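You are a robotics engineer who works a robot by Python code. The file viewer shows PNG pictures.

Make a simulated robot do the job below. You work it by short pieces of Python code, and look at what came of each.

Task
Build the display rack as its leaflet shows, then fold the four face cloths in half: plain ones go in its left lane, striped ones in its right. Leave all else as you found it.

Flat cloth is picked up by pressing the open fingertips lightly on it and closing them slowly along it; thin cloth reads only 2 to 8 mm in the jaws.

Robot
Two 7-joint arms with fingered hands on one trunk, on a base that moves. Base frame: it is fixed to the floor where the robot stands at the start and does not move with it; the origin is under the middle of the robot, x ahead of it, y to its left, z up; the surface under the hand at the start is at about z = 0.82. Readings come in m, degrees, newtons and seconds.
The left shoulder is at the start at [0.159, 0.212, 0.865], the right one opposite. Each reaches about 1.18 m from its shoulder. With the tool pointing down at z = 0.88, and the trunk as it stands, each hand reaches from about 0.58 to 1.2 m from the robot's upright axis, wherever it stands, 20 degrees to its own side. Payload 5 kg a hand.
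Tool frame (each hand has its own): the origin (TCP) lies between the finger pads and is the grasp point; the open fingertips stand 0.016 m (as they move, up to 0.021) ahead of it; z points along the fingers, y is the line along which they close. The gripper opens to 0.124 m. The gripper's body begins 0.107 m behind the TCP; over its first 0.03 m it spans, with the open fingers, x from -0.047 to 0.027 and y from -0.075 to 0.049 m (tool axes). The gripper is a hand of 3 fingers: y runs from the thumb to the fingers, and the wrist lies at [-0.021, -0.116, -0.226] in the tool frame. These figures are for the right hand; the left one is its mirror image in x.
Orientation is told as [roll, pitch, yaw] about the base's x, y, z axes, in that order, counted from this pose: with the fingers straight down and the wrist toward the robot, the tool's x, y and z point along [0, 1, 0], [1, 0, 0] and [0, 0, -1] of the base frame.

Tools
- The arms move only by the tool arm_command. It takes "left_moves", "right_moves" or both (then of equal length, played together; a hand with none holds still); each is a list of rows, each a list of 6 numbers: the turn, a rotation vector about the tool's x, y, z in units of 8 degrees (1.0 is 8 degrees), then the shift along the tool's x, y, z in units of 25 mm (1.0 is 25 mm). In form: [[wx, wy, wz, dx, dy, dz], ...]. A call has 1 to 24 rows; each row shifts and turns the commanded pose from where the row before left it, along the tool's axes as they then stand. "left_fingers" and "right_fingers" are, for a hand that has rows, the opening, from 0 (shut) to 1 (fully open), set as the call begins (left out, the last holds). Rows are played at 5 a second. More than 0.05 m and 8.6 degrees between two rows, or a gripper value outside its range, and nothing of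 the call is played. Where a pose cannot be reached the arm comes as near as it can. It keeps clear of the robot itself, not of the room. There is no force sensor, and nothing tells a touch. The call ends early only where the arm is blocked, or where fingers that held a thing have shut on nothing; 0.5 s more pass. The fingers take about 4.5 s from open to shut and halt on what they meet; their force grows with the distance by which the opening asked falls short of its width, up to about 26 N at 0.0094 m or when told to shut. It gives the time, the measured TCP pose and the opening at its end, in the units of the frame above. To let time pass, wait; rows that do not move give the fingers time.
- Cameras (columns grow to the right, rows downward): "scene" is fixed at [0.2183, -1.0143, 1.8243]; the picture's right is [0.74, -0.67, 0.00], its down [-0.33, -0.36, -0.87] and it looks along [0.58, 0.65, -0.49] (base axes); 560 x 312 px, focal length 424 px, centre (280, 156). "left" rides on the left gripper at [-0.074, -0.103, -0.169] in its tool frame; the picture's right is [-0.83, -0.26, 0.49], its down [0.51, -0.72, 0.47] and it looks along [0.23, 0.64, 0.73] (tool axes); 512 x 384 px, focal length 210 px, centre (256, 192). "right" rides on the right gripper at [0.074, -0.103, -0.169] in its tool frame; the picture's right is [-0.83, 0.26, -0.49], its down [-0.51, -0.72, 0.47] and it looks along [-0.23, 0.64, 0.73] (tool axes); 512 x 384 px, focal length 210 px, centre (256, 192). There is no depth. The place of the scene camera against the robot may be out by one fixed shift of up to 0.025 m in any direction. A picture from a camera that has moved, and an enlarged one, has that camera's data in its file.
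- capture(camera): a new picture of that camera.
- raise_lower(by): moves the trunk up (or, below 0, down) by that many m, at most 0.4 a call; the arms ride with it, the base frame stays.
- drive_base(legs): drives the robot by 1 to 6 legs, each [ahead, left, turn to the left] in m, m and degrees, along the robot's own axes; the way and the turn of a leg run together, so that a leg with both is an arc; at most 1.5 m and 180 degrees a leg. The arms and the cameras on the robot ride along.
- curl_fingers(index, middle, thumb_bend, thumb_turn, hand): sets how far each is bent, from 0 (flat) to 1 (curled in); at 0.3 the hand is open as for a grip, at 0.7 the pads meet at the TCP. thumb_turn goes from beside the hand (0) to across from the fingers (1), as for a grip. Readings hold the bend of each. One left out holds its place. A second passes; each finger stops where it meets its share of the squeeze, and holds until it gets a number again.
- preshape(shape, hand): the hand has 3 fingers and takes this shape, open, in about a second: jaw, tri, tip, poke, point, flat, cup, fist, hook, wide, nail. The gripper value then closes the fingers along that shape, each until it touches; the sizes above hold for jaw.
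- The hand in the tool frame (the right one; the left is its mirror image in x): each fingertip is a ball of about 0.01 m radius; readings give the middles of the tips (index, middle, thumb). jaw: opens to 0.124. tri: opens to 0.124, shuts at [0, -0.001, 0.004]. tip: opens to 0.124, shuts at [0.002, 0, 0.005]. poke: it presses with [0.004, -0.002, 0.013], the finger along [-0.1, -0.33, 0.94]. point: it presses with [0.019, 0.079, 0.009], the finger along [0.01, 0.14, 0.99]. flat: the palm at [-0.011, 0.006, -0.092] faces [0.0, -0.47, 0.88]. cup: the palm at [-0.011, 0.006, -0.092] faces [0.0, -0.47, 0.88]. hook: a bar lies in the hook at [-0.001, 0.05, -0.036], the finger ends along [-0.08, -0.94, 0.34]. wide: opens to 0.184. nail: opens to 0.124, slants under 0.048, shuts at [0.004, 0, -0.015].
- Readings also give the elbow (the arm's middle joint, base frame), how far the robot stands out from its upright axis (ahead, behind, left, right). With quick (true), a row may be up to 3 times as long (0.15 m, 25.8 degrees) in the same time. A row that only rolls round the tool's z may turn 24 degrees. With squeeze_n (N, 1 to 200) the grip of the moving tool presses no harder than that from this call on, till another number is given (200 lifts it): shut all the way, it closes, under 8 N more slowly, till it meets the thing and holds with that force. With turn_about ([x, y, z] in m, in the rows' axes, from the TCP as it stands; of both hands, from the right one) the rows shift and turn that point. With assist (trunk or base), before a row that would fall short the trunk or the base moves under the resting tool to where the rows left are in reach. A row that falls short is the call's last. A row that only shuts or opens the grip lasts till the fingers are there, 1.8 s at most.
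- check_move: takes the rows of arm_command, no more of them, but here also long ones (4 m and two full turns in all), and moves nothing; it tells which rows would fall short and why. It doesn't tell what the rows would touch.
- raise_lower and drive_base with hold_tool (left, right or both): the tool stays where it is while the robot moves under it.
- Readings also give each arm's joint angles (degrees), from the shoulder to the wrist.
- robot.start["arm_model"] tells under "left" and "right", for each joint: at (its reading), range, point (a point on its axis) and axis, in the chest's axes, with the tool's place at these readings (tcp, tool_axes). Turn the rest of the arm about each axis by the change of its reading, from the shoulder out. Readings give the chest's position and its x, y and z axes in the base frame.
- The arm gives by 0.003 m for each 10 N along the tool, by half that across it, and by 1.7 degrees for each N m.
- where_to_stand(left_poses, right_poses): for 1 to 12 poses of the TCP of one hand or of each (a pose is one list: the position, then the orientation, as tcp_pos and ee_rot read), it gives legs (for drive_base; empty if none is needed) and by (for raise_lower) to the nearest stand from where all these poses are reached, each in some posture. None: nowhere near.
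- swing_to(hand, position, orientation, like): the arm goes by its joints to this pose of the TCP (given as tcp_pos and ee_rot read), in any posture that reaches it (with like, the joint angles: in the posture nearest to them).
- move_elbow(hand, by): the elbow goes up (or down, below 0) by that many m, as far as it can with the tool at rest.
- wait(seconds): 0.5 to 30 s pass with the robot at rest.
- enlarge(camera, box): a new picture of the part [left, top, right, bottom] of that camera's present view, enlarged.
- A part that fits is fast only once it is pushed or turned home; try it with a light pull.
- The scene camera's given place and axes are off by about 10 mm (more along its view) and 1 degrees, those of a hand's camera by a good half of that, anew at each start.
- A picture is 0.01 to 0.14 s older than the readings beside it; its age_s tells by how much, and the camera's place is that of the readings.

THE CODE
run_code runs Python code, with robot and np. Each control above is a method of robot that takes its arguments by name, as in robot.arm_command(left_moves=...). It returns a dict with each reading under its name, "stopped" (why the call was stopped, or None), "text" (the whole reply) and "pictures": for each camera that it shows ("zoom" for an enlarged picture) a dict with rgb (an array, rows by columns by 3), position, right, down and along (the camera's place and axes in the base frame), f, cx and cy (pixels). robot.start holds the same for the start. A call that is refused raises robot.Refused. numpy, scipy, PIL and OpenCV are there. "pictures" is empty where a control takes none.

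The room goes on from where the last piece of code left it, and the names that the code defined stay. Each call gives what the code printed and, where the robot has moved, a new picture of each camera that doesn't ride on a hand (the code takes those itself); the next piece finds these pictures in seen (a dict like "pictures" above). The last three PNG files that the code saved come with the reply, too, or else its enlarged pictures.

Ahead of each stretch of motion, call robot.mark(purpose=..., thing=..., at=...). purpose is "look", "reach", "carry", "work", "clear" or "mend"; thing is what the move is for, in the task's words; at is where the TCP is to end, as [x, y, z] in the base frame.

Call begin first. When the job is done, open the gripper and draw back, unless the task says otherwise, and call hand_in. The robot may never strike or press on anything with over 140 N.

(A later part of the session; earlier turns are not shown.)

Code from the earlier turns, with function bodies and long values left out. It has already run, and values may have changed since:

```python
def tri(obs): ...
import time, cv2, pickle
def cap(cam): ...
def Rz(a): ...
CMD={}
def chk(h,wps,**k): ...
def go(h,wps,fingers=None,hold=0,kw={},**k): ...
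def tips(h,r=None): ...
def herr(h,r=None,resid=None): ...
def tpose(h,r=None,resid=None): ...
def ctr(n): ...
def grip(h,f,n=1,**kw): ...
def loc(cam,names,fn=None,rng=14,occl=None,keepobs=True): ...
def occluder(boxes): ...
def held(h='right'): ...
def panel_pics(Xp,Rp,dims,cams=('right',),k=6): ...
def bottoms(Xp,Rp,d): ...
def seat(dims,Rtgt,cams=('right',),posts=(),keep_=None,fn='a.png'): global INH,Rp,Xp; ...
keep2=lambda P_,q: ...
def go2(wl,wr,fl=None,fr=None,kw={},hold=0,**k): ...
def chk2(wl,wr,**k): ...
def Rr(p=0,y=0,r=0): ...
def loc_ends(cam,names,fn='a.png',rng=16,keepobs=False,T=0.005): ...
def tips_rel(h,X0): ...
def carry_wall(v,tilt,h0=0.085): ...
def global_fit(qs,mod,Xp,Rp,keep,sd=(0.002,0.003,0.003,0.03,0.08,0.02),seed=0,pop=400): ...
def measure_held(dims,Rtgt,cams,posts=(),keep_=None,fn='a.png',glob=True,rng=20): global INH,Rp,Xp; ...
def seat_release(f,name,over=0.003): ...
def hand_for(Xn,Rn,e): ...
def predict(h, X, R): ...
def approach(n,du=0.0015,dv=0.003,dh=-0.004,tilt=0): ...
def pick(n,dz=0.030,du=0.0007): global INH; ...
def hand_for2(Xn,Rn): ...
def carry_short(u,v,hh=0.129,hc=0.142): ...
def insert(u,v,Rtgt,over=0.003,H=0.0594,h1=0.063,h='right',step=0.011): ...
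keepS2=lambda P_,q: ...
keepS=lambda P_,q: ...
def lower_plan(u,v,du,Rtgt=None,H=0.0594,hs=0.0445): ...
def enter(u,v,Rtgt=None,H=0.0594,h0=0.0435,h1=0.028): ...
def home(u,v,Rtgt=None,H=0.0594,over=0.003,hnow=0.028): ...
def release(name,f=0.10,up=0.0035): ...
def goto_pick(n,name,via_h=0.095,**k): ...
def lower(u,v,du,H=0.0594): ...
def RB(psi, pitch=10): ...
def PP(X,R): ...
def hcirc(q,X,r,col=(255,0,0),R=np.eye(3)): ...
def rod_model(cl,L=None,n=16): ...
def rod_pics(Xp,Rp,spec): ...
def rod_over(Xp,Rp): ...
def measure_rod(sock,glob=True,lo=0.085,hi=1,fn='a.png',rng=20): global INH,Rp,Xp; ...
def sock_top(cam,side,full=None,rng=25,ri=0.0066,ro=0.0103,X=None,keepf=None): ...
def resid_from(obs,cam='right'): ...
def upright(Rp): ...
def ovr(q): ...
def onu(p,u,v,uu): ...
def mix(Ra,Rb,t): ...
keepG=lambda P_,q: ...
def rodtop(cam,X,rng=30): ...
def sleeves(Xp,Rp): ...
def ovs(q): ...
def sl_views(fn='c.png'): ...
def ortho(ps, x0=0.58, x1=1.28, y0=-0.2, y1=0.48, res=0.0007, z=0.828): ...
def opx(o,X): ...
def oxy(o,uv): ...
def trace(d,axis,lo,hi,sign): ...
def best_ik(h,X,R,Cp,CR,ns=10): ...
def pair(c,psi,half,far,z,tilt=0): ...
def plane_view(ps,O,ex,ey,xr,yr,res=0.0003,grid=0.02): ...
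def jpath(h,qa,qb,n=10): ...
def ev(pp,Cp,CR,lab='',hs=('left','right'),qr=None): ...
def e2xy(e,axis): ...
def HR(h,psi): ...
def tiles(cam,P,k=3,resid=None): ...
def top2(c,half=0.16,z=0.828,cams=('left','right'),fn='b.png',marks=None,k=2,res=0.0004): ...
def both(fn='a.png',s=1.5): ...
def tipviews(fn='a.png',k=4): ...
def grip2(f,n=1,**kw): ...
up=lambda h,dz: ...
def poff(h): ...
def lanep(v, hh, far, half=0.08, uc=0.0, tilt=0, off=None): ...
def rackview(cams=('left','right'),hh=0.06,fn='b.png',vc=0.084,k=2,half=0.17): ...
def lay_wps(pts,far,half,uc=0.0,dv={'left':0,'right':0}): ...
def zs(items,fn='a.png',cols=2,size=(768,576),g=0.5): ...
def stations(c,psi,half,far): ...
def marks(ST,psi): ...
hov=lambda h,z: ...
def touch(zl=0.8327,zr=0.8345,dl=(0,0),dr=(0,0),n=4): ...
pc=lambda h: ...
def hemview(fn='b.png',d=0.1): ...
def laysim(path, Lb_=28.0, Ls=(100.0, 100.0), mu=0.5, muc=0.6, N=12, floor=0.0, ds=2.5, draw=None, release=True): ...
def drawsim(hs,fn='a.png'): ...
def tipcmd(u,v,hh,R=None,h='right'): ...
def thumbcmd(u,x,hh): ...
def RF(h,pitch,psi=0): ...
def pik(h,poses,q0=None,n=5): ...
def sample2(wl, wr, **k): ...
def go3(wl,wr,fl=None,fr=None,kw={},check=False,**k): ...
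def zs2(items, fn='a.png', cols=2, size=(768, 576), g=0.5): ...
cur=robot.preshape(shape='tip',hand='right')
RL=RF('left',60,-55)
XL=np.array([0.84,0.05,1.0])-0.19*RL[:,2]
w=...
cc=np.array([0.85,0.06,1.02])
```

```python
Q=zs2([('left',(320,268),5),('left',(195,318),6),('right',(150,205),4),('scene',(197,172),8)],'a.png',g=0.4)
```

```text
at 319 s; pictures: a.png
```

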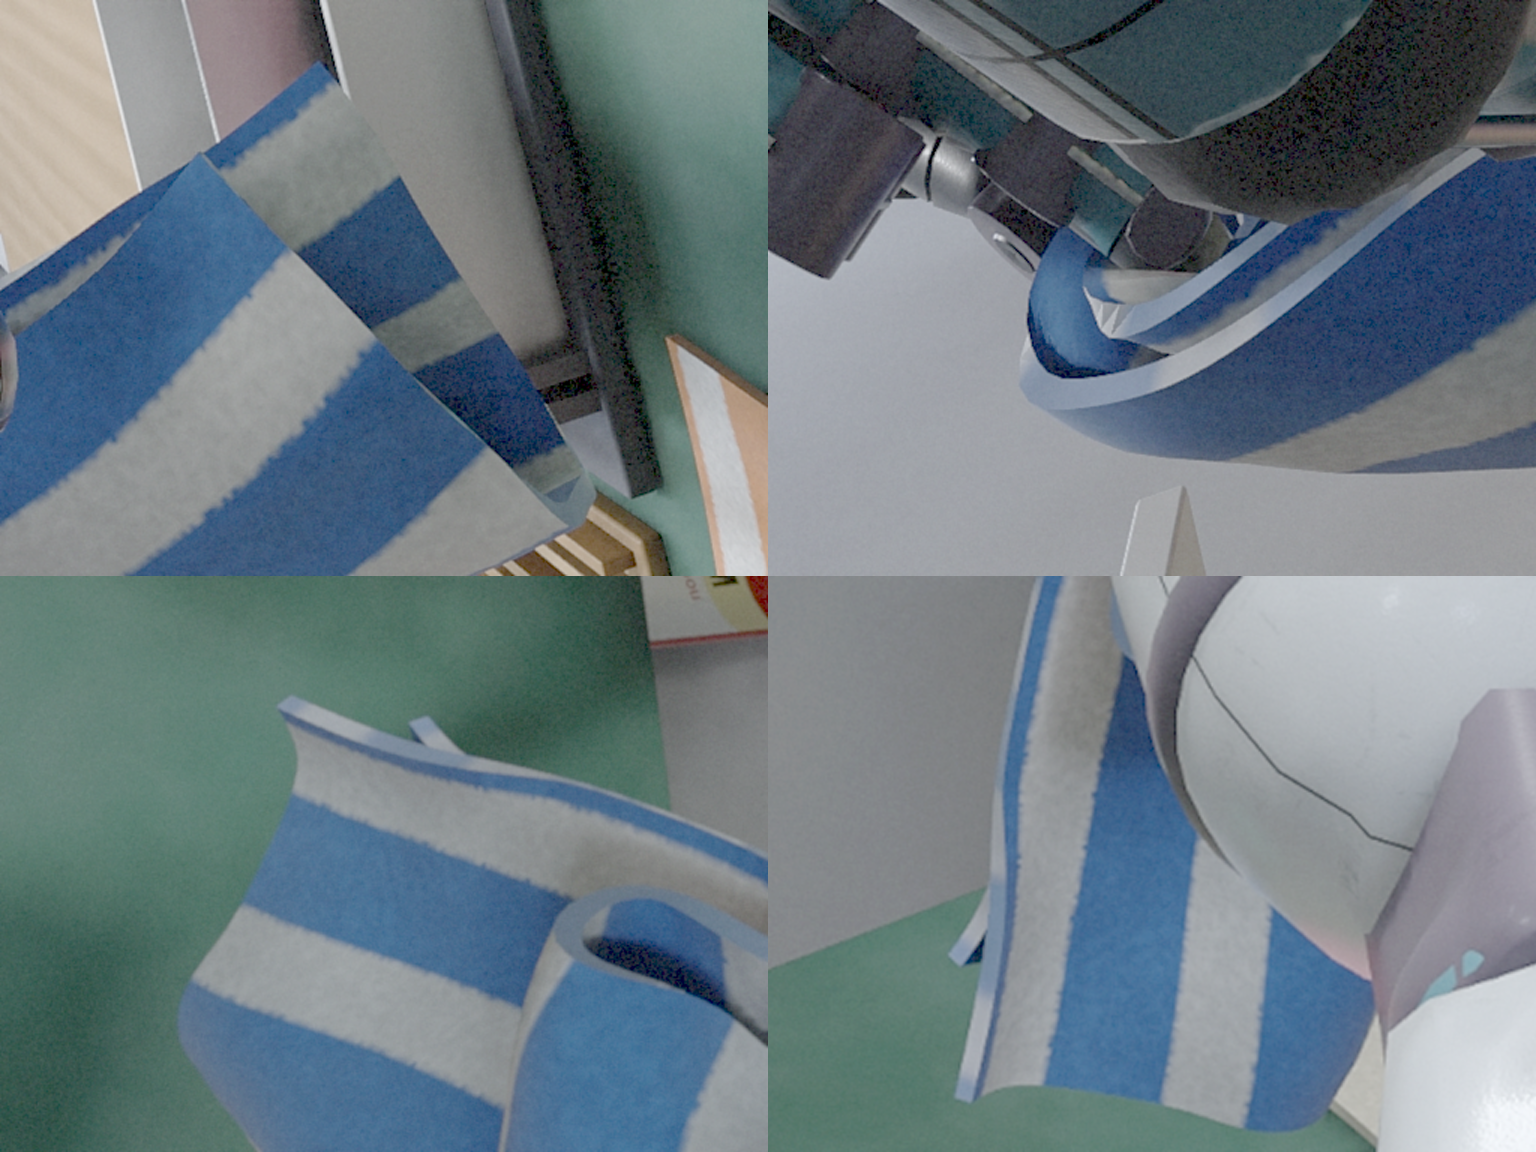

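```python
C3,r=tri([(Q[0],321,63),(Q[2],286,703),(Q[3],965,1100)]); print('C3',C3.round(4),r)
C1,r=tri([(Q[0],204,153),(Q[2],420,720),(Q[3],956,961)]); print('C1',C1.round(4),r)
e1,r=tri([(Q[0],400,177),(Q[2],293,795),(Q[3],1045,1085)]); print('e1',e1.round(4),r)
e2,r=tri([(Q[0],460,277),(Q[2],243,906),(Q[3],1163,1103)]); print('e2',e2.round(4),r)
e3,r=tri([(Q[0],500,333),(Q[2],192,980),(Q[3],1246,1128)]); print('e3',e3.round(4),r)
print(tpose('right')[0], C3-C1)
```

```text
C3 [0.778  0.0819 0.9972] [0.0023023709962416814, 0.0012203450347409814, 0.0011934948156345898]
C1 [0.786  0.0918 1.0282] [0.0014389222305290813, 0.0005494801690228558, 0.0009900457207223867]
e1 [0.8015 0.0855 0.9885] [0.0011480450651097191, 0.0001876282498295309, 0.0009731264734670247]
e2 [0.8265 0.0748 0.9771] [0.0011049839567398325, 0.00017320243848184457, 0.0009408510738662548]
e3 [0.8426 0.065  0.9673] [0.000792546903264569, 0.0002261230325875295, 0.0009663017219106627]
[0.8391 0.0502 1.1918] [-0.0079 -0.0099 -0.031 ]
at 319 s; pictures: none, as the robot has not moved
```

```python
Cp=np.array(cur['chest position']); CR=np.array(cur['chest axes']).T; print(Cp)
def NR(a,p,rho): return RF('left',p,a)@Rz(np.radians(rho))
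def NL(a,p,rho=0): return RF('right',p,a)@Rz(np.radians(rho))
print(NR(0,90,90).round(2)); print(NR(0,90,180).round(2))
XRh=np.array([0.90,0.02,1.21])
for a_ in (0,-20,-40):
    print('a',a_)
    pik('right',[(XRh,NR((a_+35)/2,55,135)),(XRh,NR(a_,75,90)),(XRh,NR(a_,85,45)),(XRh,NR(a_,90,0))])
    X_=XRh+np.array([0,0,-0.22])-0.05*NL(a_,90)[:,2]
    pik('left',[(X_-0.1*NL(a_,65)[:,2],NL(a_-15,62,-120)),(X_-0.1*NL(a_,65)[:,2],NL(a_-5,65,-60)),(X_-0.1*NL(a_,70)[:,2],NL(a_,70)),(X_,NL(a_,70))])
```

```text
[ 0.1832 -0.0128  1.166 ]
[[ 0. -0.  1.]
 [-1. -0.  0.]
 [ 0. -1. -0.]]
[[-0. -0.  1.]
 [-0.  1.  0.]
 [-1. -0. -0.]]
a 0
right [0.9  0.02 1.21] e0 m37@1 [133, 25, -72, 93, -80, 76, 81] [ 0.6  -0.44  1.25]
right [0.9  0.02 1.21] e0 m27@6 [143, 18, -86, 102, -106, 88, 78] [ 0.6  -0.38  1.32]
right [0.9  0.02 1.21] e0 m15@6 [153, 9, -104, 104, -117, 100, 59] [ 0.59 -0.31  1.39]
right [0.9  0.02 1.21] e0 m5@6 [161, -2, -123, 106, -128, 110, 39] [ 0.57 -0.22  1.43]
left [0.759 0.02  1.032] e0 m10@4 [124, 54, -79, 134, 78, -72, -86] [0.57 0.53 1.17]
left [0.759 0.02  1.032] e0 m12@4 [146, 33, -105, 132, 75, -98, -102] [0.63 0.39 1.31]
left [0.756 0.02  1.024] e0 m6@6 [159, 6, -133, 133, 71, -109, -120] [0.62 0.18 1.42]
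left [0.85 0.02 0.99] e0 m7@6 [152, 11, -135, 121, 59, -108, -130] [0.65 0.21 1.36]
a -20
right [0.9  0.02 1.21] e0 m36@1 [134, 24, -73, 95, -86, 75, 93] [ 0.6  -0.43  1.26]
right [0.9  0.02 1.21] e0 m20@6 [149, 10, -93, 94, -102, 95, 95] [ 0.6  -0.32  1.36]
right [0.9  0.02 1.21] e0 m9@6 [158, -2, -112, 90, -102, 106, 70] [ 0.58 -0.21  1.42]
right [0.9  0.02 1.21] e0 m0@6 [163, -14, -129, 90, -107, 115, 42] [ 0.55 -0.12  1.43]
left [0.768 0.068 1.032] e0 m14@4 [118, 64, -72, 130, 94, -68, -123] [0.5  0.58 1.14]
left [0.768 0.068 1.032] e0 m5@4 [137, 51, -97, 139, 64, -92, -131] [0.57 0.51 1.23]
left [0.765 0.069 1.024] e7 m0@4 [153, 29, -135, 144, 34, -110, -141] [0.63 0.36 1.35]
left [0.853 0.037 0.99 ] e0 m11@6 [146, 29, -131, 132, 28, -104, -149] [0.65 0.36 1.3 ]
a -40
right [0.9  0.02 1.21] e0 m34@1 [136, 23, -74, 96, -92, 76, 105] [ 0.6  -0.42  1.27]
right [0.9  0.02 1.21] e0 m15@6 [153, 2, -100, 83, -95, 100, 109] [ 0.6  -0.25  1.39]
right [0.9  0.02 1.21] e0 m3@6 [159, -13, -120, 73, -88, 112, 75] [ 0.57 -0.13  1.41]
right [0.9  0.02 1.21] e29 m0@2 [166, -23, -139, 78, -88, 115, 41] [ 0.53 -0.05  1.43]
left [0.792 0.11  1.032] e0 m17@7 [103, 65, -55, 119, 107, -79, -155] [0.49 0.59 1.09]
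left [0.792 0.11  1.032] e0 m7@4 [131, 67, -91, 137, 65, -76, -165] [0.49 0.6  1.19]
left [0.79  0.113 1.024] e19 m0@4 [149, 60, -133, 144, 4, -80, -172] [0.51 0.57 1.25]
left [0.862 0.052 0.99 ] e0 m7@7 [145, 47, -132, 135, 6, -82, -165] [0.59 0.49 1.26]
at 319 s; pictures: none, as the robot has not moved
```

```python
for a_,XRh in ((-90,np.array([0.76,-0.38,1.22])),(-70,np.array([0.80,-0.33,1.22])),(-60,np.array([0.86,-0.15,1.22]))):
    print('a',a_)
    qr=pik('right',[((XRh+CMD['right'][0])/2,NR((a_+35)/2,45,135)),(XRh,NR(a_,65,90)),(XRh,NR(a_,80,60))])
    pik('right',[(np.array([0.70,-0.40,1.12]),HR('right',-3))],q0=qr)
    X_=XRh+np.array([0,0,-0.22])-0.04*NL(a_,90)[:,2]
    ql=pik('left',[(np.array([0.78,0.1,1.08]),HR('left',10)),(X_-0.16*NL(a_,55)[:,2],NL(a_,40,-30)),(X_-0.1*NL(a_,60)[:,2],NL(a_,60)),(X_,NL(a_,60)),(np.array([0.89,-0.41,1.12]),HR('left',-3))])
```

```text
a -90
right [ 0.8   -0.165  1.205] e0 m30@6 [139, 42, -74, 111, -86, 85, 129] [ 0.51 -0.55  1.27]
right [ 0.76 -0.38  1.22] e0 m3@6 [161, 39, -110, 98, -80, 112, 134] [ 0.46 -0.53  1.39]
right [ 0.76 -0.38  1.22] e0 m0@6 [169, 23, -136, 93, -69, 115, 110] [ 0.49 -0.42  1.47]
right [ 0.7  -0.4   1.12] e0 m27@6 [134, 70, -81, 101, -50, 88, 125] [ 0.33 -0.68  1.2 ]
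left [0.78 0.1  1.08] e0 m33@4 [124, 60, -72, 111, 111, -72, -21] [0.53 0.56 1.17]
left [ 0.76  -0.209  1.092] e0 m26@4 [127, 27, -77, 118, 67, -87, 137] [0.68 0.34 1.2 ]
left [ 0.76  -0.253  1.05 ] e0 m19@4 [96, 30, -63, 125, 32, -64, 117] [0.64 0.36 0.98]
left [ 0.76 -0.34  1.  ] e0 m26@4 [85, 16, -59, 118, 22, -67, 109] [0.61 0.26 0.89]
left [ 0.89 -0.41  1.12] e0 m16@2 [128, -7, -69, 48, 100, -76, -32] [0.68 0.06 1.21]
a -70
right [ 0.82  -0.14   1.205] e0 m32@6 [138, 40, -74, 107, -83, 83, 118] [ 0.52 -0.54  1.27]
right [ 0.8  -0.33  1.22] e0 m7@6 [158, 37, -104, 100, -85, 108, 120] [ 0.49 -0.52  1.38]
right [ 0.8  -0.33  1.22] e0 m0@6 [165, 24, -124, 97, -82, 115, 101] [ 0.51 -0.43  1.44]
right [ 0.7  -0.4   1.12] e0 m27@6 [134, 70, -81, 101, -50, 88, 125] [ 0.33 -0.68  1.2 ]
left [0.78 0.1  1.08] e0 m33@4 [124, 60, -72, 111, 111, -72, -21] [0.53 0.56 1.17]
left [ 0.741 -0.169  1.092] e0 m11@7 [131, 27, -80, 124, 68, -99, 161] [0.68 0.33 1.23]
left [ 0.757 -0.211  1.05 ] e0 m11@4 [91, 25, -61, 133, 16, -88, 128] [0.63 0.33 0.94]
left [ 0.786 -0.292  1.   ] e0 m23@4 [78, 11, -54, 121, 3, -84, 114] [0.58 0.22 0.83]
left [ 0.89 -0.41  1.12] e0 m16@2 [128, -7, -68, 48, 99, -76, -32] [0.68 0.05 1.21]
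a -60
right [ 0.85  -0.05   1.205] e0 m32@1 [138, 29, -75, 100, -84, 82, 116] [ 0.57 -0.47  1.28]
right [ 0.86 -0.15  1.22] e0 m11@6 [156, 18, -103, 88, -83, 104, 118] [ 0.56 -0.38  1.4 ]
right [ 0.86 -0.15  1.22] e0 m3@6 [162, 5, -120, 84, -79, 112, 97] [ 0.56 -0.27  1.44]
right [ 0.7  -0.4   1.12] e0 m27@6 [134, 70, -81, 101, -50, 88, 125] [ 0.33 -0.68  1.2 ]
left [0.78 0.1  1.08] e0 m33@4 [124, 60, -72, 111, 111, -72, -21] [0.53 0.56 1.17]
left [ 0.774 -0.002  1.092] e0 m13@4 [132, 46, -80, 131, 69, -99, 158] [0.6  0.48 1.22]
left [ 0.797 -0.04   1.05 ] e0 m5@4 [89, 46, -55, 139, 21, -83, 132] [0.56 0.49 0.98]
left [ 0.84  -0.115  1.   ] e0 m15@4 [74, 27, -45, 129, 8, -84, 116] [0.55 0.36 0.85]
left [ 0.89 -0.41  1.12] e0 m16@2 [128, -7, -69, 48, 100, -76, -32] [0.68 0.05 1.21]
at 319 s; pictures: none, as the robot has not moved
```

```python
ue=(e1-C3)/np.linalg.norm(e1-C3); uh=np.array([0.33,-0.05,0.94])
PIN=C3+0.015*ue+0.011*uh; print(PIN)
for ps_,pt in ((-20,60),(-10,60),(-10,50),(0,55)):
    RL=RF('left',pt,ps_); print(ps_,pt); pik('left',[(PIN-0.05*RL[:,2],RL),(PIN,RL)])
RL=RF('left',58,-15)
XG=PIN-RL@np.array([-0.002,0,0.005])-herr('left')[1][:3]; print(XG)
chk('left',[(XG-0.07*RL[:,2]+np.array([0,0.01,0]),RL),(XG,RL)])
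```

```text
[0.7956 0.0835 1.0024]
-20 60
left [0.755 0.098 1.027] e0 m7@4 [112, 80, -78, 137, 86, -26, -67] [0.39 0.65 1.14]
left [0.796 0.083 1.002] e0 m12@4 [106, 74, -74, 132, 84, -26, -68] [0.42 0.63 1.12]
-10 60
left [0.753 0.091 1.027] e0 m2@4 [112, 77, -78, 142, 56, -32, -33] [0.41 0.64 1.14]
left [0.796 0.083 1.002] e0 m8@4 [106, 73, -75, 136, 55, -31, -37] [0.43 0.62 1.11]
-10 50
left [0.758 0.09  1.035] e0 m7@4 [117, 74, -77, 137, 75, -39, -40] [0.43 0.63 1.15]
left [0.796 0.083 1.002] e0 m12@4 [109, 71, -73, 132, 72, -38, -43] [0.45 0.61 1.12]
0 55
left [0.755 0.083 1.031] e0 m1@4 [115, 72, -77, 143, 49, -46, -16] [0.45 0.62 1.14]
left [0.796 0.083 1.002] e0 m6@4 [107, 70, -74, 138, 47, -44, -20] [0.46 0.61 1.11]
[0.7925 0.0852 1.0064]
10 rows; every row is in reach
left fingertips at the last pose, as now bent (base frame): [[0.782, 0.053, 0.998], [0.794, 0.048, 1.018], [0.804, 0.119, 1.005]]
at 319 s; pictures: scene
```

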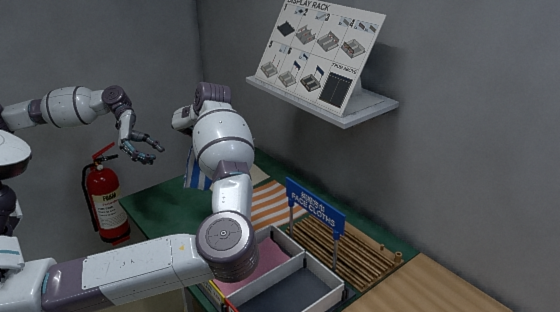

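```python
RL=RF('left',58,-20)
XG=PIN-RL@np.array([-0.002,0,0.005])-herr('left')[1][:3]
robot.mark(purpose='mend',thing='blue striped face cloth',at=XG.round(3).tolist())
cur=robot.preshape(shape='tip',hand='left')
go('left',[(XG-0.065*RL[:,2]+np.array([0,0.005,0]),RL),(XG,RL)],fingers=0.3,step=0.018,blend=0.03,hold=1)
print(cur['left_elbow'], tips('left')+herr('left')[1][:3])
Q=zs2([('left',PIN,4),('right',PIN,6),('scene',PIN+np.array([0.0,0,0.01]),8),('left',PIN,1.5)],'a.png',g=0.45)
```

```text
t=322.3 left [0.7916 0.085  1.0077] [58.0, 0.1, -110.1] gap 0.037 off [-1.0166 -0.4548  1.3257] mm [ 0.1 -0.  -0.1] q [124.5, 75.0, -93.5, 131.5, 87.7, -23.5, -67.7] elbz 1.158
[0.4259, 0.63, 1.158] [[0.786  0.0562 1.005 ]
 [0.7537 0.1023 1.0492]
 [0.8038 0.1104 1.0064]]
at 323 s; pictures: scene, a.png
```

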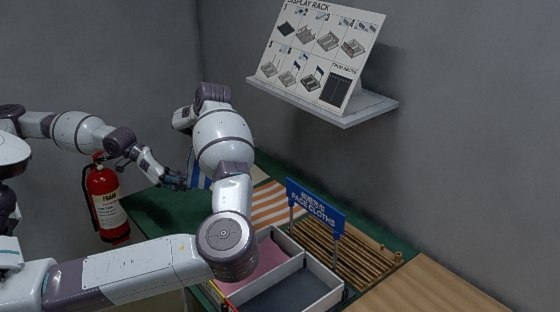

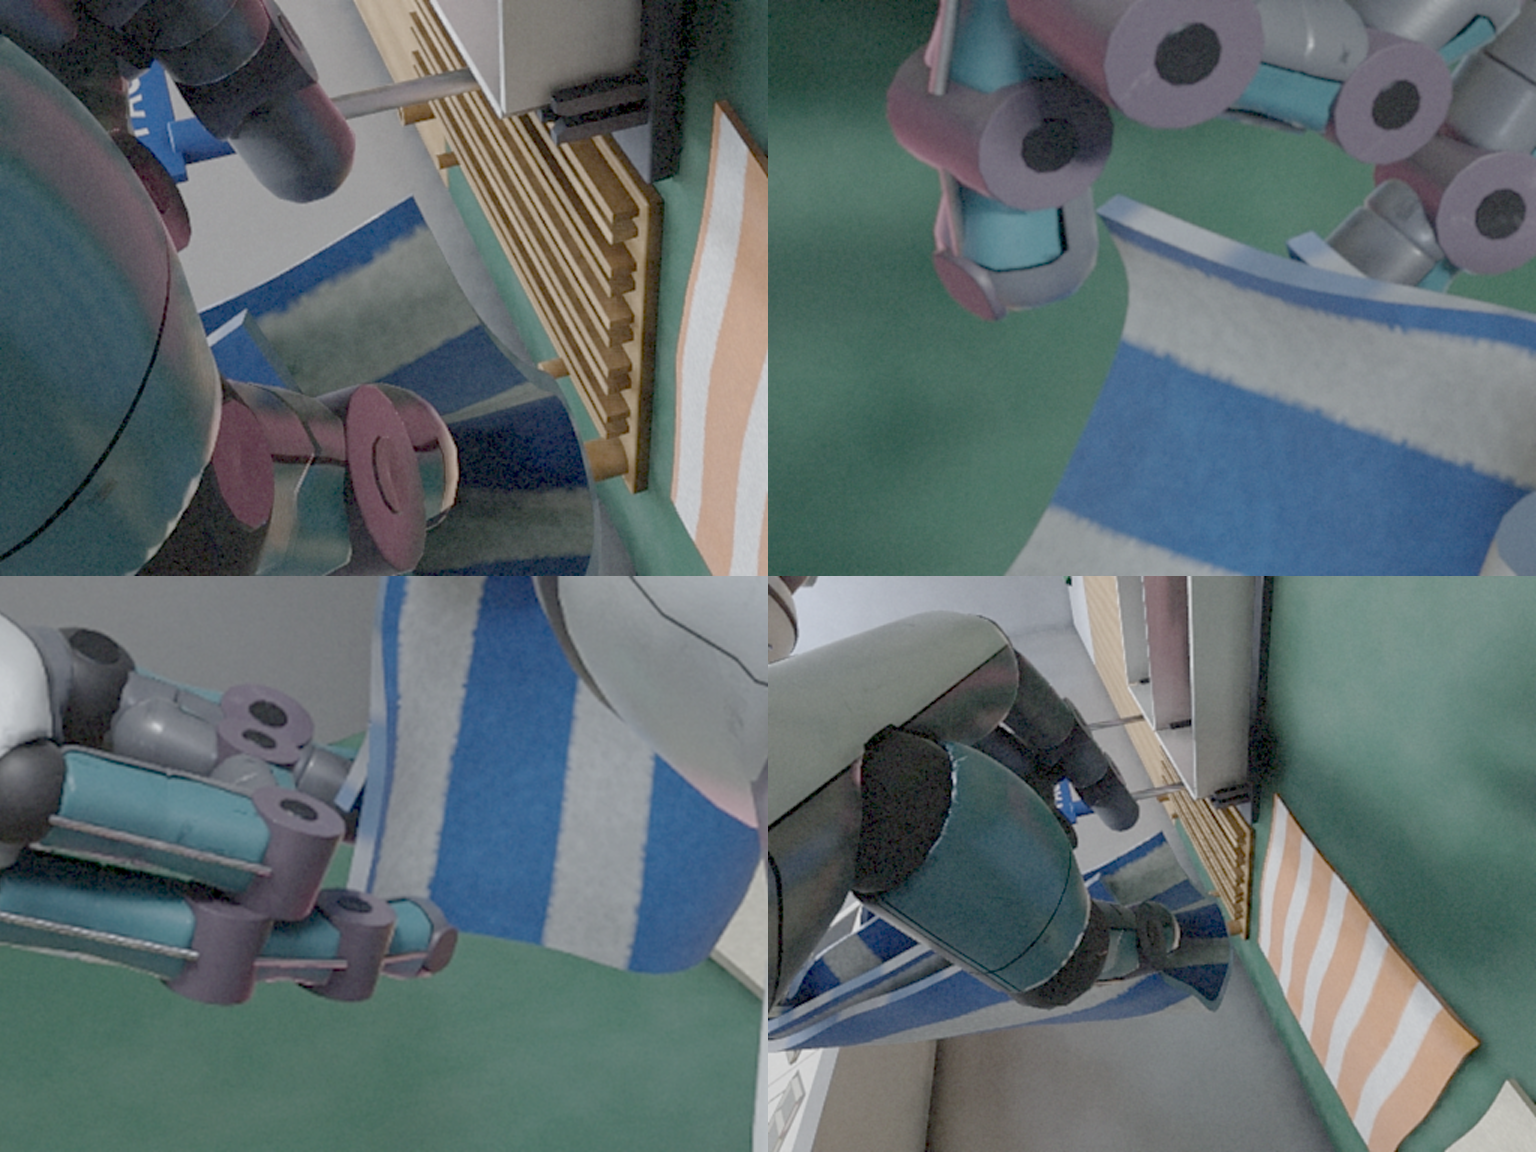

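```python
grip('left',0.0,n=2)
Q=zs2([('left',PIN,4),('right',PIN,6),('scene',PIN+np.array([0.0,0,0.01]),8),('left',PIN,1.5)],'a.png',g=0.45)
```

```text
t=325.8 left [0.7912 0.0853 1.0079] [58.0, 0.1, -110.1] gap 0.0 off [-1.4166 -0.1548  1.5257] mm [ 0.1 -0.  -0.1] q [124.5, 75.1, -93.5, 131.6, 87.6, -23.5, -67.7] elbz 1.158
[[-0.0036, 0.0102, 0.0063], [0.0135, -0.0046, -0.0662], [-0.0005, -0.0104, 0.0041]]
at 326 s; pictures: scene, a.png
```

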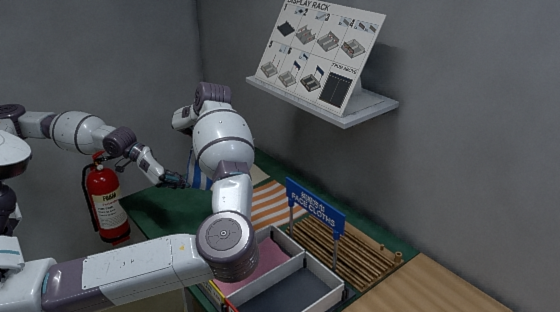

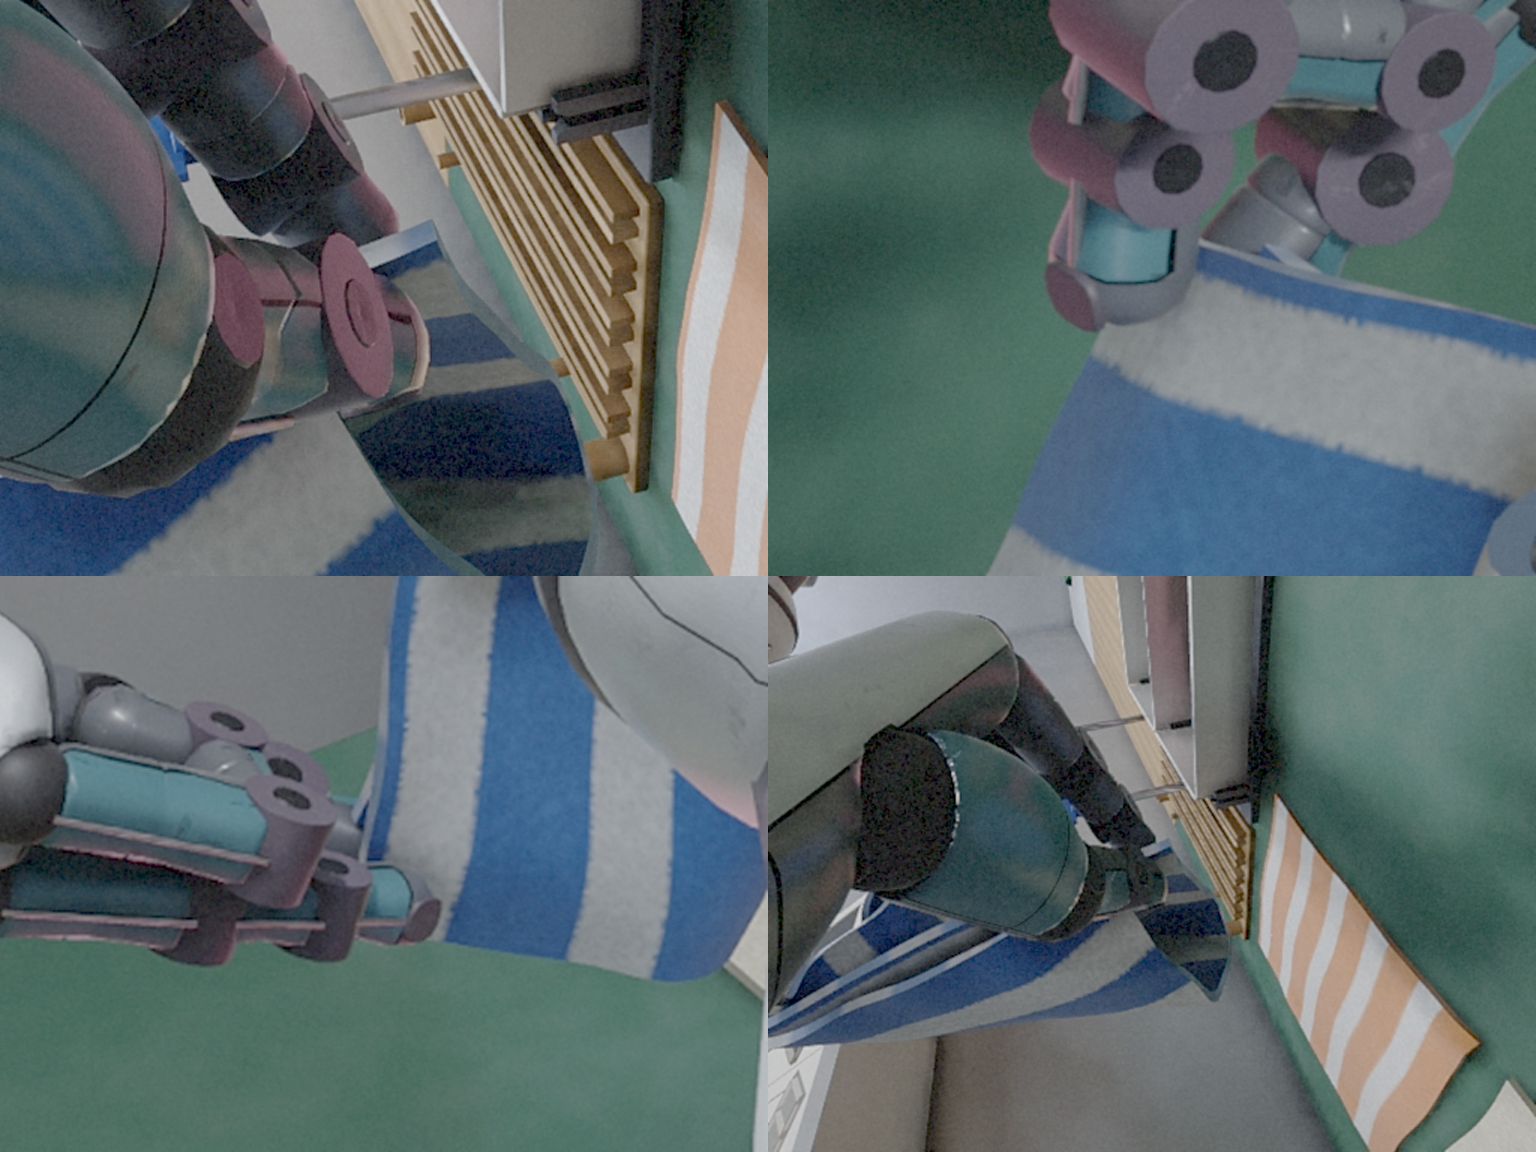

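```python
wl=[(np.array([0.81,0.16,1.08]),RF('left',48,-28)),(np.array([0.87,0.15,1.20]),RF('left',35,-35))]
wr=[(np.array([0.84,0.03,1.17]),RF('right',45,35)),(np.array([0.84,0.0,1.12]),RF('right',52,35))]
ps=sample2(wl,wr,step=0.025); print([round(float(np.linalg.norm(a_[0]-b_[0])),3) for a_,b_ in zip(ps['left'],ps['right'])])
robot.mark(purpose='mend',thing='blue striped face cloth',at=[0.87,0.15,1.20])
go3(wl,wr,step=0.025)
cc=np.array([0.86,0.08,1.08])
Q=zs2([('left',(256,192),1),('right',(256,192),1),('left',(340,260),2.2),('right',(190,260),2.2)],'a.png',g=0.45)
```

```text
[0.188, 0.177, 0.166, 0.159, 0.154, 0.148, 0.142, 0.14, 0.144, 0.156, 0.167, 0.173]
t=328.7 left [0.8687 0.1504 1.2008] [35.1, 0.2, -125.2] gap 0.0 off [-1.3  0.4  0.8] mm [ 0.1 -0.2 -0.2] q [138.7, 59.9, -82.0, 94.7, 133.8, -74.4, -92.5] elbz 1.2339
t=328.7 right [ 0.8401 -0.0001  1.1197] [-51.9, 0.1, 125.0] gap 0.0 off [ 0.1 -0.1 -0.3] mm [-0.1  0.  -0. ] q [121.1, 39.9, -73.0, 106.9, -66.1, 48.3, 92.6] elbz 1.1539
at 329 s; pictures: scene, a.png
```

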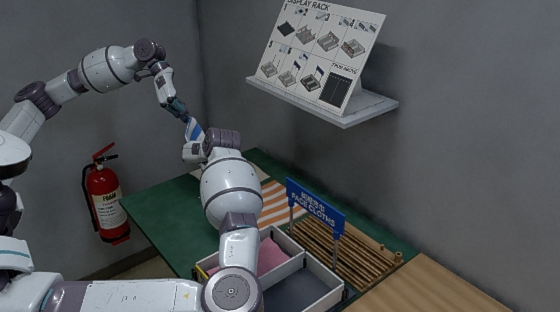

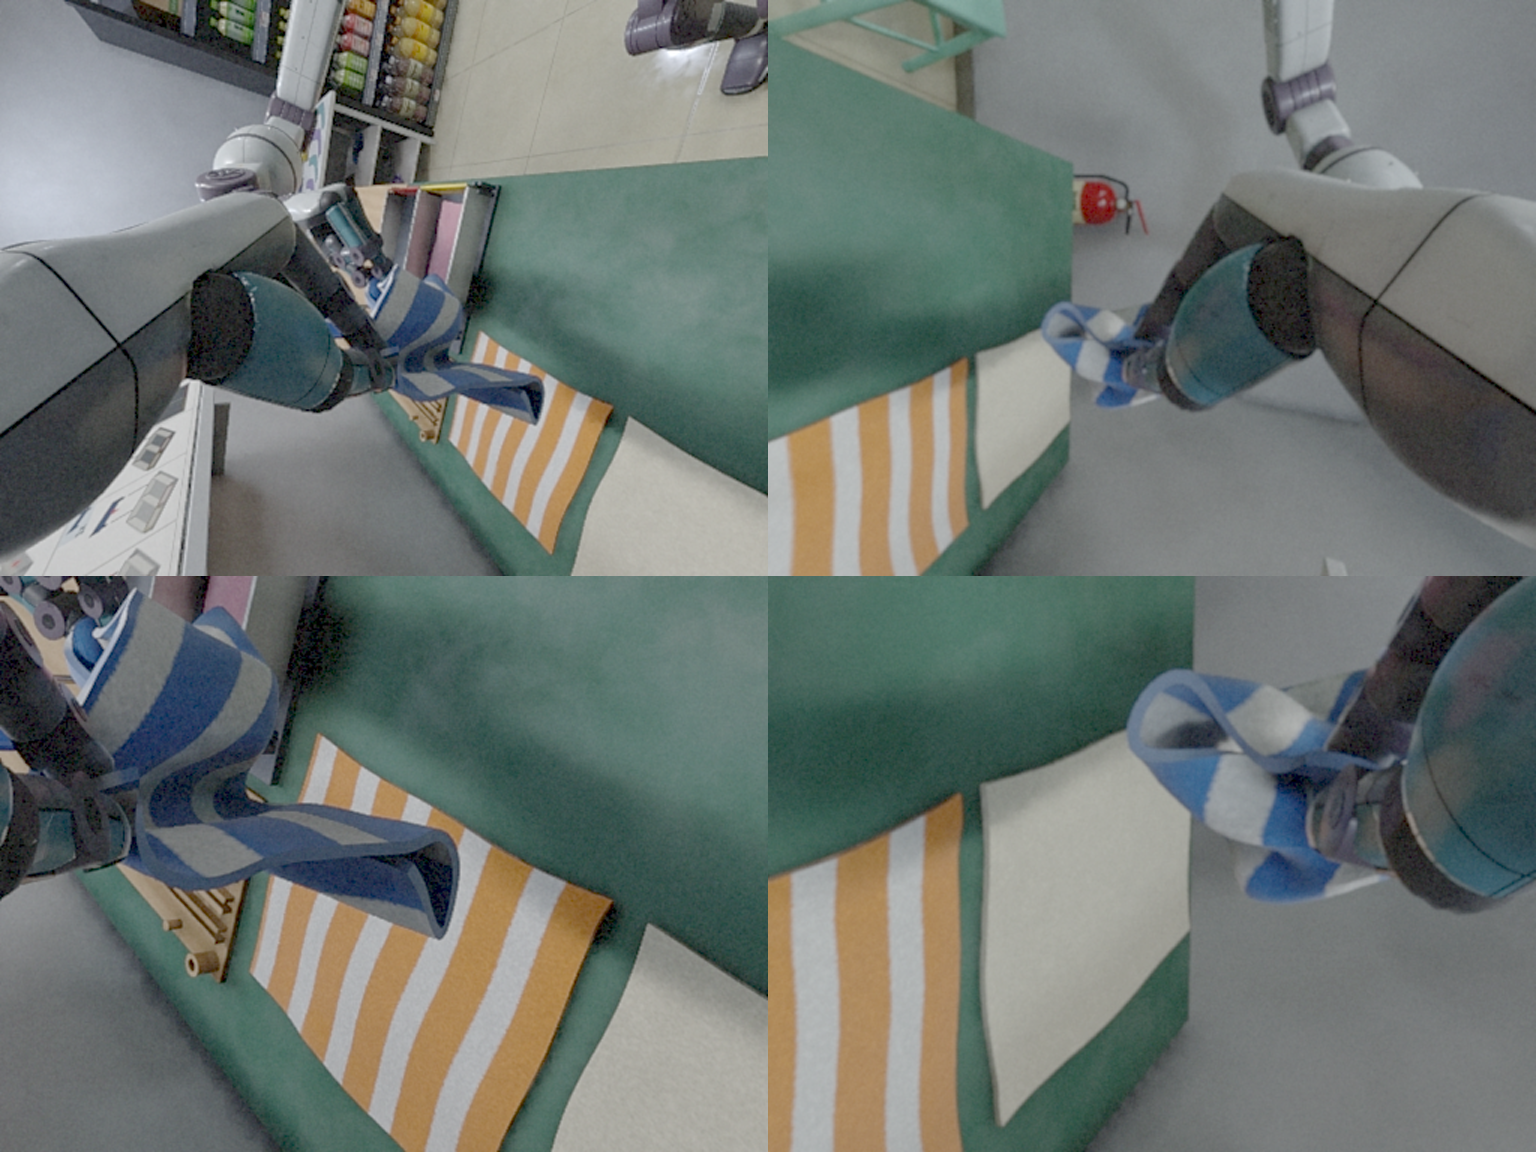

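```python
robot.mark(purpose='mend',thing='blue striped face cloth',at=[0.735,0.02,1.09])
grip('right',0.35,n=1)
X0,R0=CMD['right']
go('right',[(X0-0.06*R0[:,2],R0),(np.array([0.735,0.02,1.09]),RF('right',58,30))],step=0.025)
robot.wait(seconds=0.8)
cc=np.array([0.87,0.14,1.03])
Q=zs2([('left',(256,192),1),('right',(256,192),1),('scene',cc,2.5),('right',cc,2)],'a.png',g=0.45)
```

```text
t=330.6 right [ 0.8401 -0.0002  1.1197] [-51.8, 0.2, 125.0] gap 0.045 off [ 0.1 -0.2 -0.3] mm [-0.3  0.  -0. ] q [121.2, 39.9, -73.0, 106.9, -66.1, 48.4, 92.6] elbz 1.1551
[[0.0005, 0.0321, 0.0059], [-0.0128, -0.0051, -0.0569], [0.0003, -0.0333, 0.0032]]
t=332.9 right [0.7347 0.0199 1.0894] [-58.0, -0.3, 120.3] gap 0.0447 off [-0.3 -0.1 -0.6] mm [0.3 0.2 0.3] q [121.9, 47.0, -79.2, 128.2, -90.1, 33.4, 117.5] elbz 1.1581
at 334 s; pictures: scene, a.png
```

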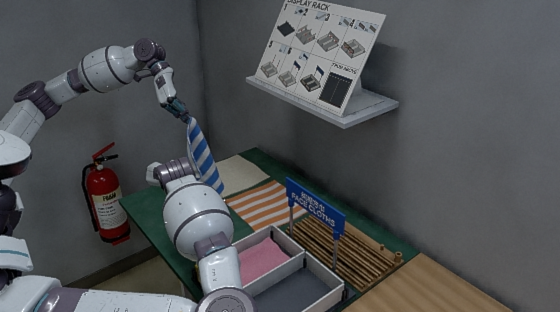

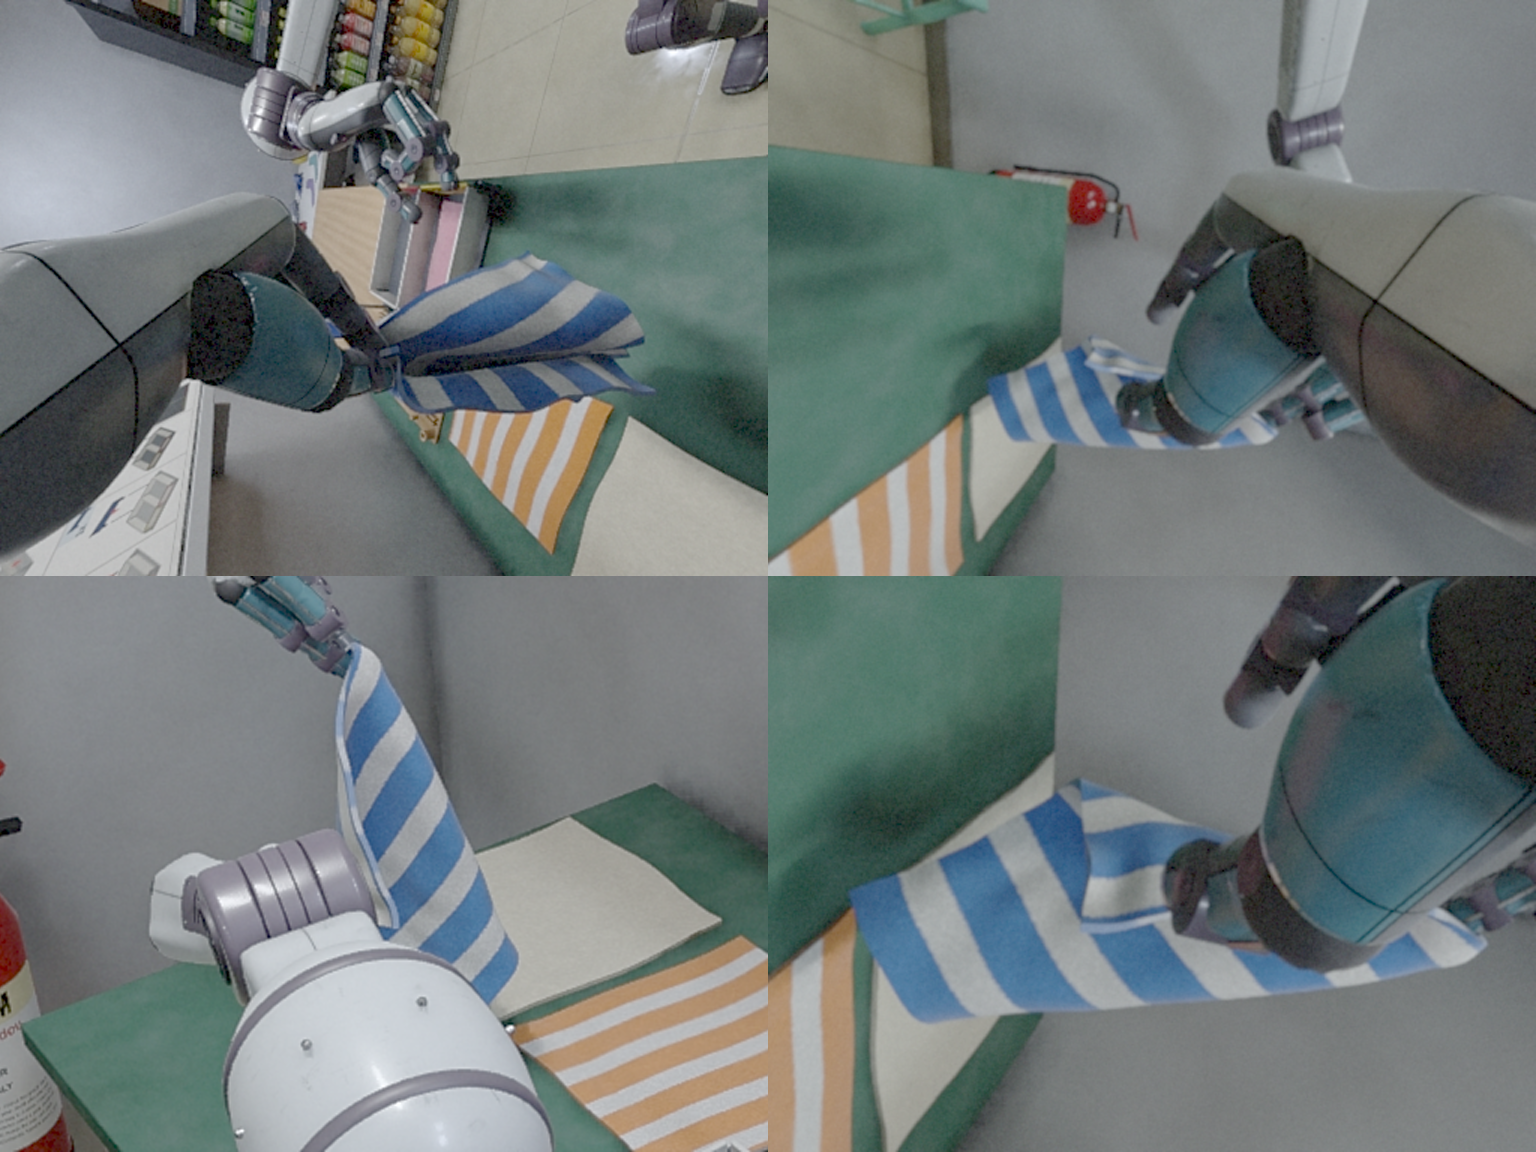

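```python
C4,r=tri([(Q[0],528,252),(Q[3],1085,927),(Q[2],392,926)]); print(C4.round(4),r)
Q=zs2([('left',C4,3.5),('right',C4,5),('scene',C4+np.array([0,0,0.02]),8),('left',(350,230),1.8)],'a.png',g=0.45)
```

```text
[0.8136 0.0663 1.0219] [0.04604960037487887, 0.030028095759385087, 0.016816304243311753]
at 338 s; pictures: a.png
```

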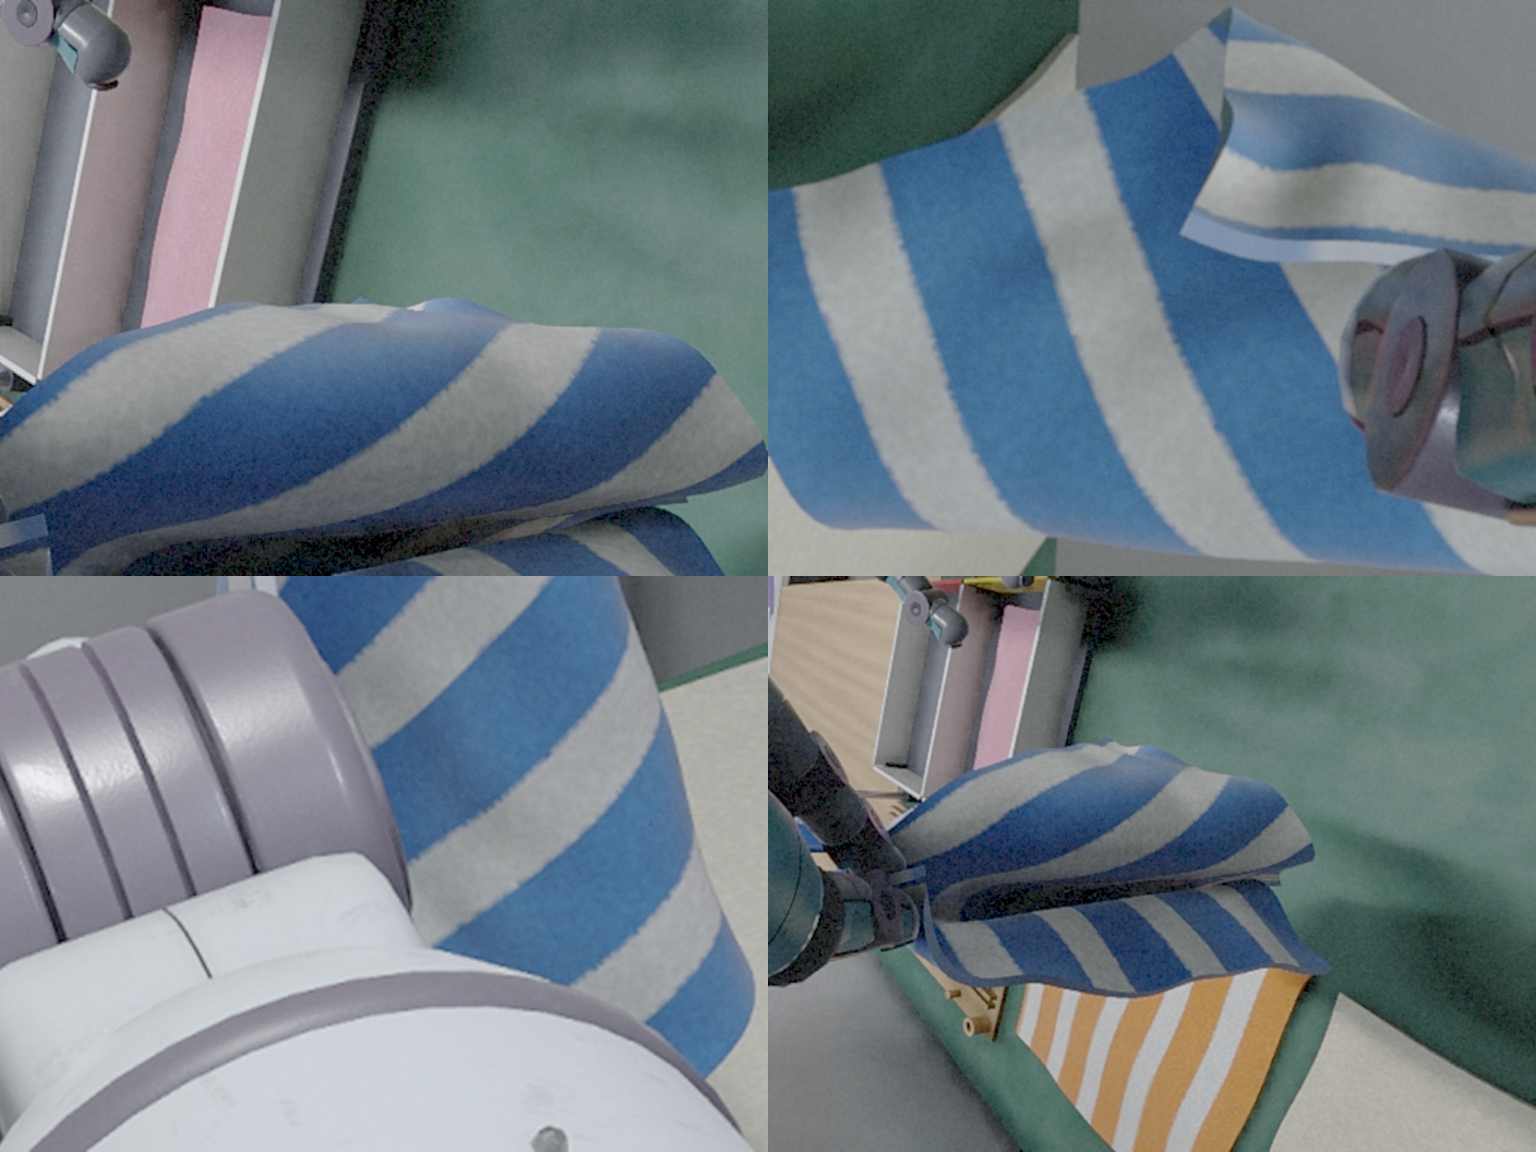

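```python
cur=robot.wait(seconds=6)
A_=[cap('left')['rgb'].astype(float)]
for i in range(3):
    cur=robot.wait(seconds=0.5); A_.append(cap('left')['rgb'].astype(float))
print([round(float(np.abs(cv2.GaussianBlur(A_[i+1]-A_[i],(0,0),2))[150:300,250:450].mean()),2) for i in range(3)])
cc=np.array([0.86,0.14,1.02])
Q=zs2([('left',(350,230),2.2),('right',(200,260),2.6),('scene',cc+np.array([0,0,0.03]),3.2),('right',(230,245),5)],'a.png',g=0.45)
```

```text
[5.56, 4.74, 1.6]
at 348 s; pictures: scene, a.png
```

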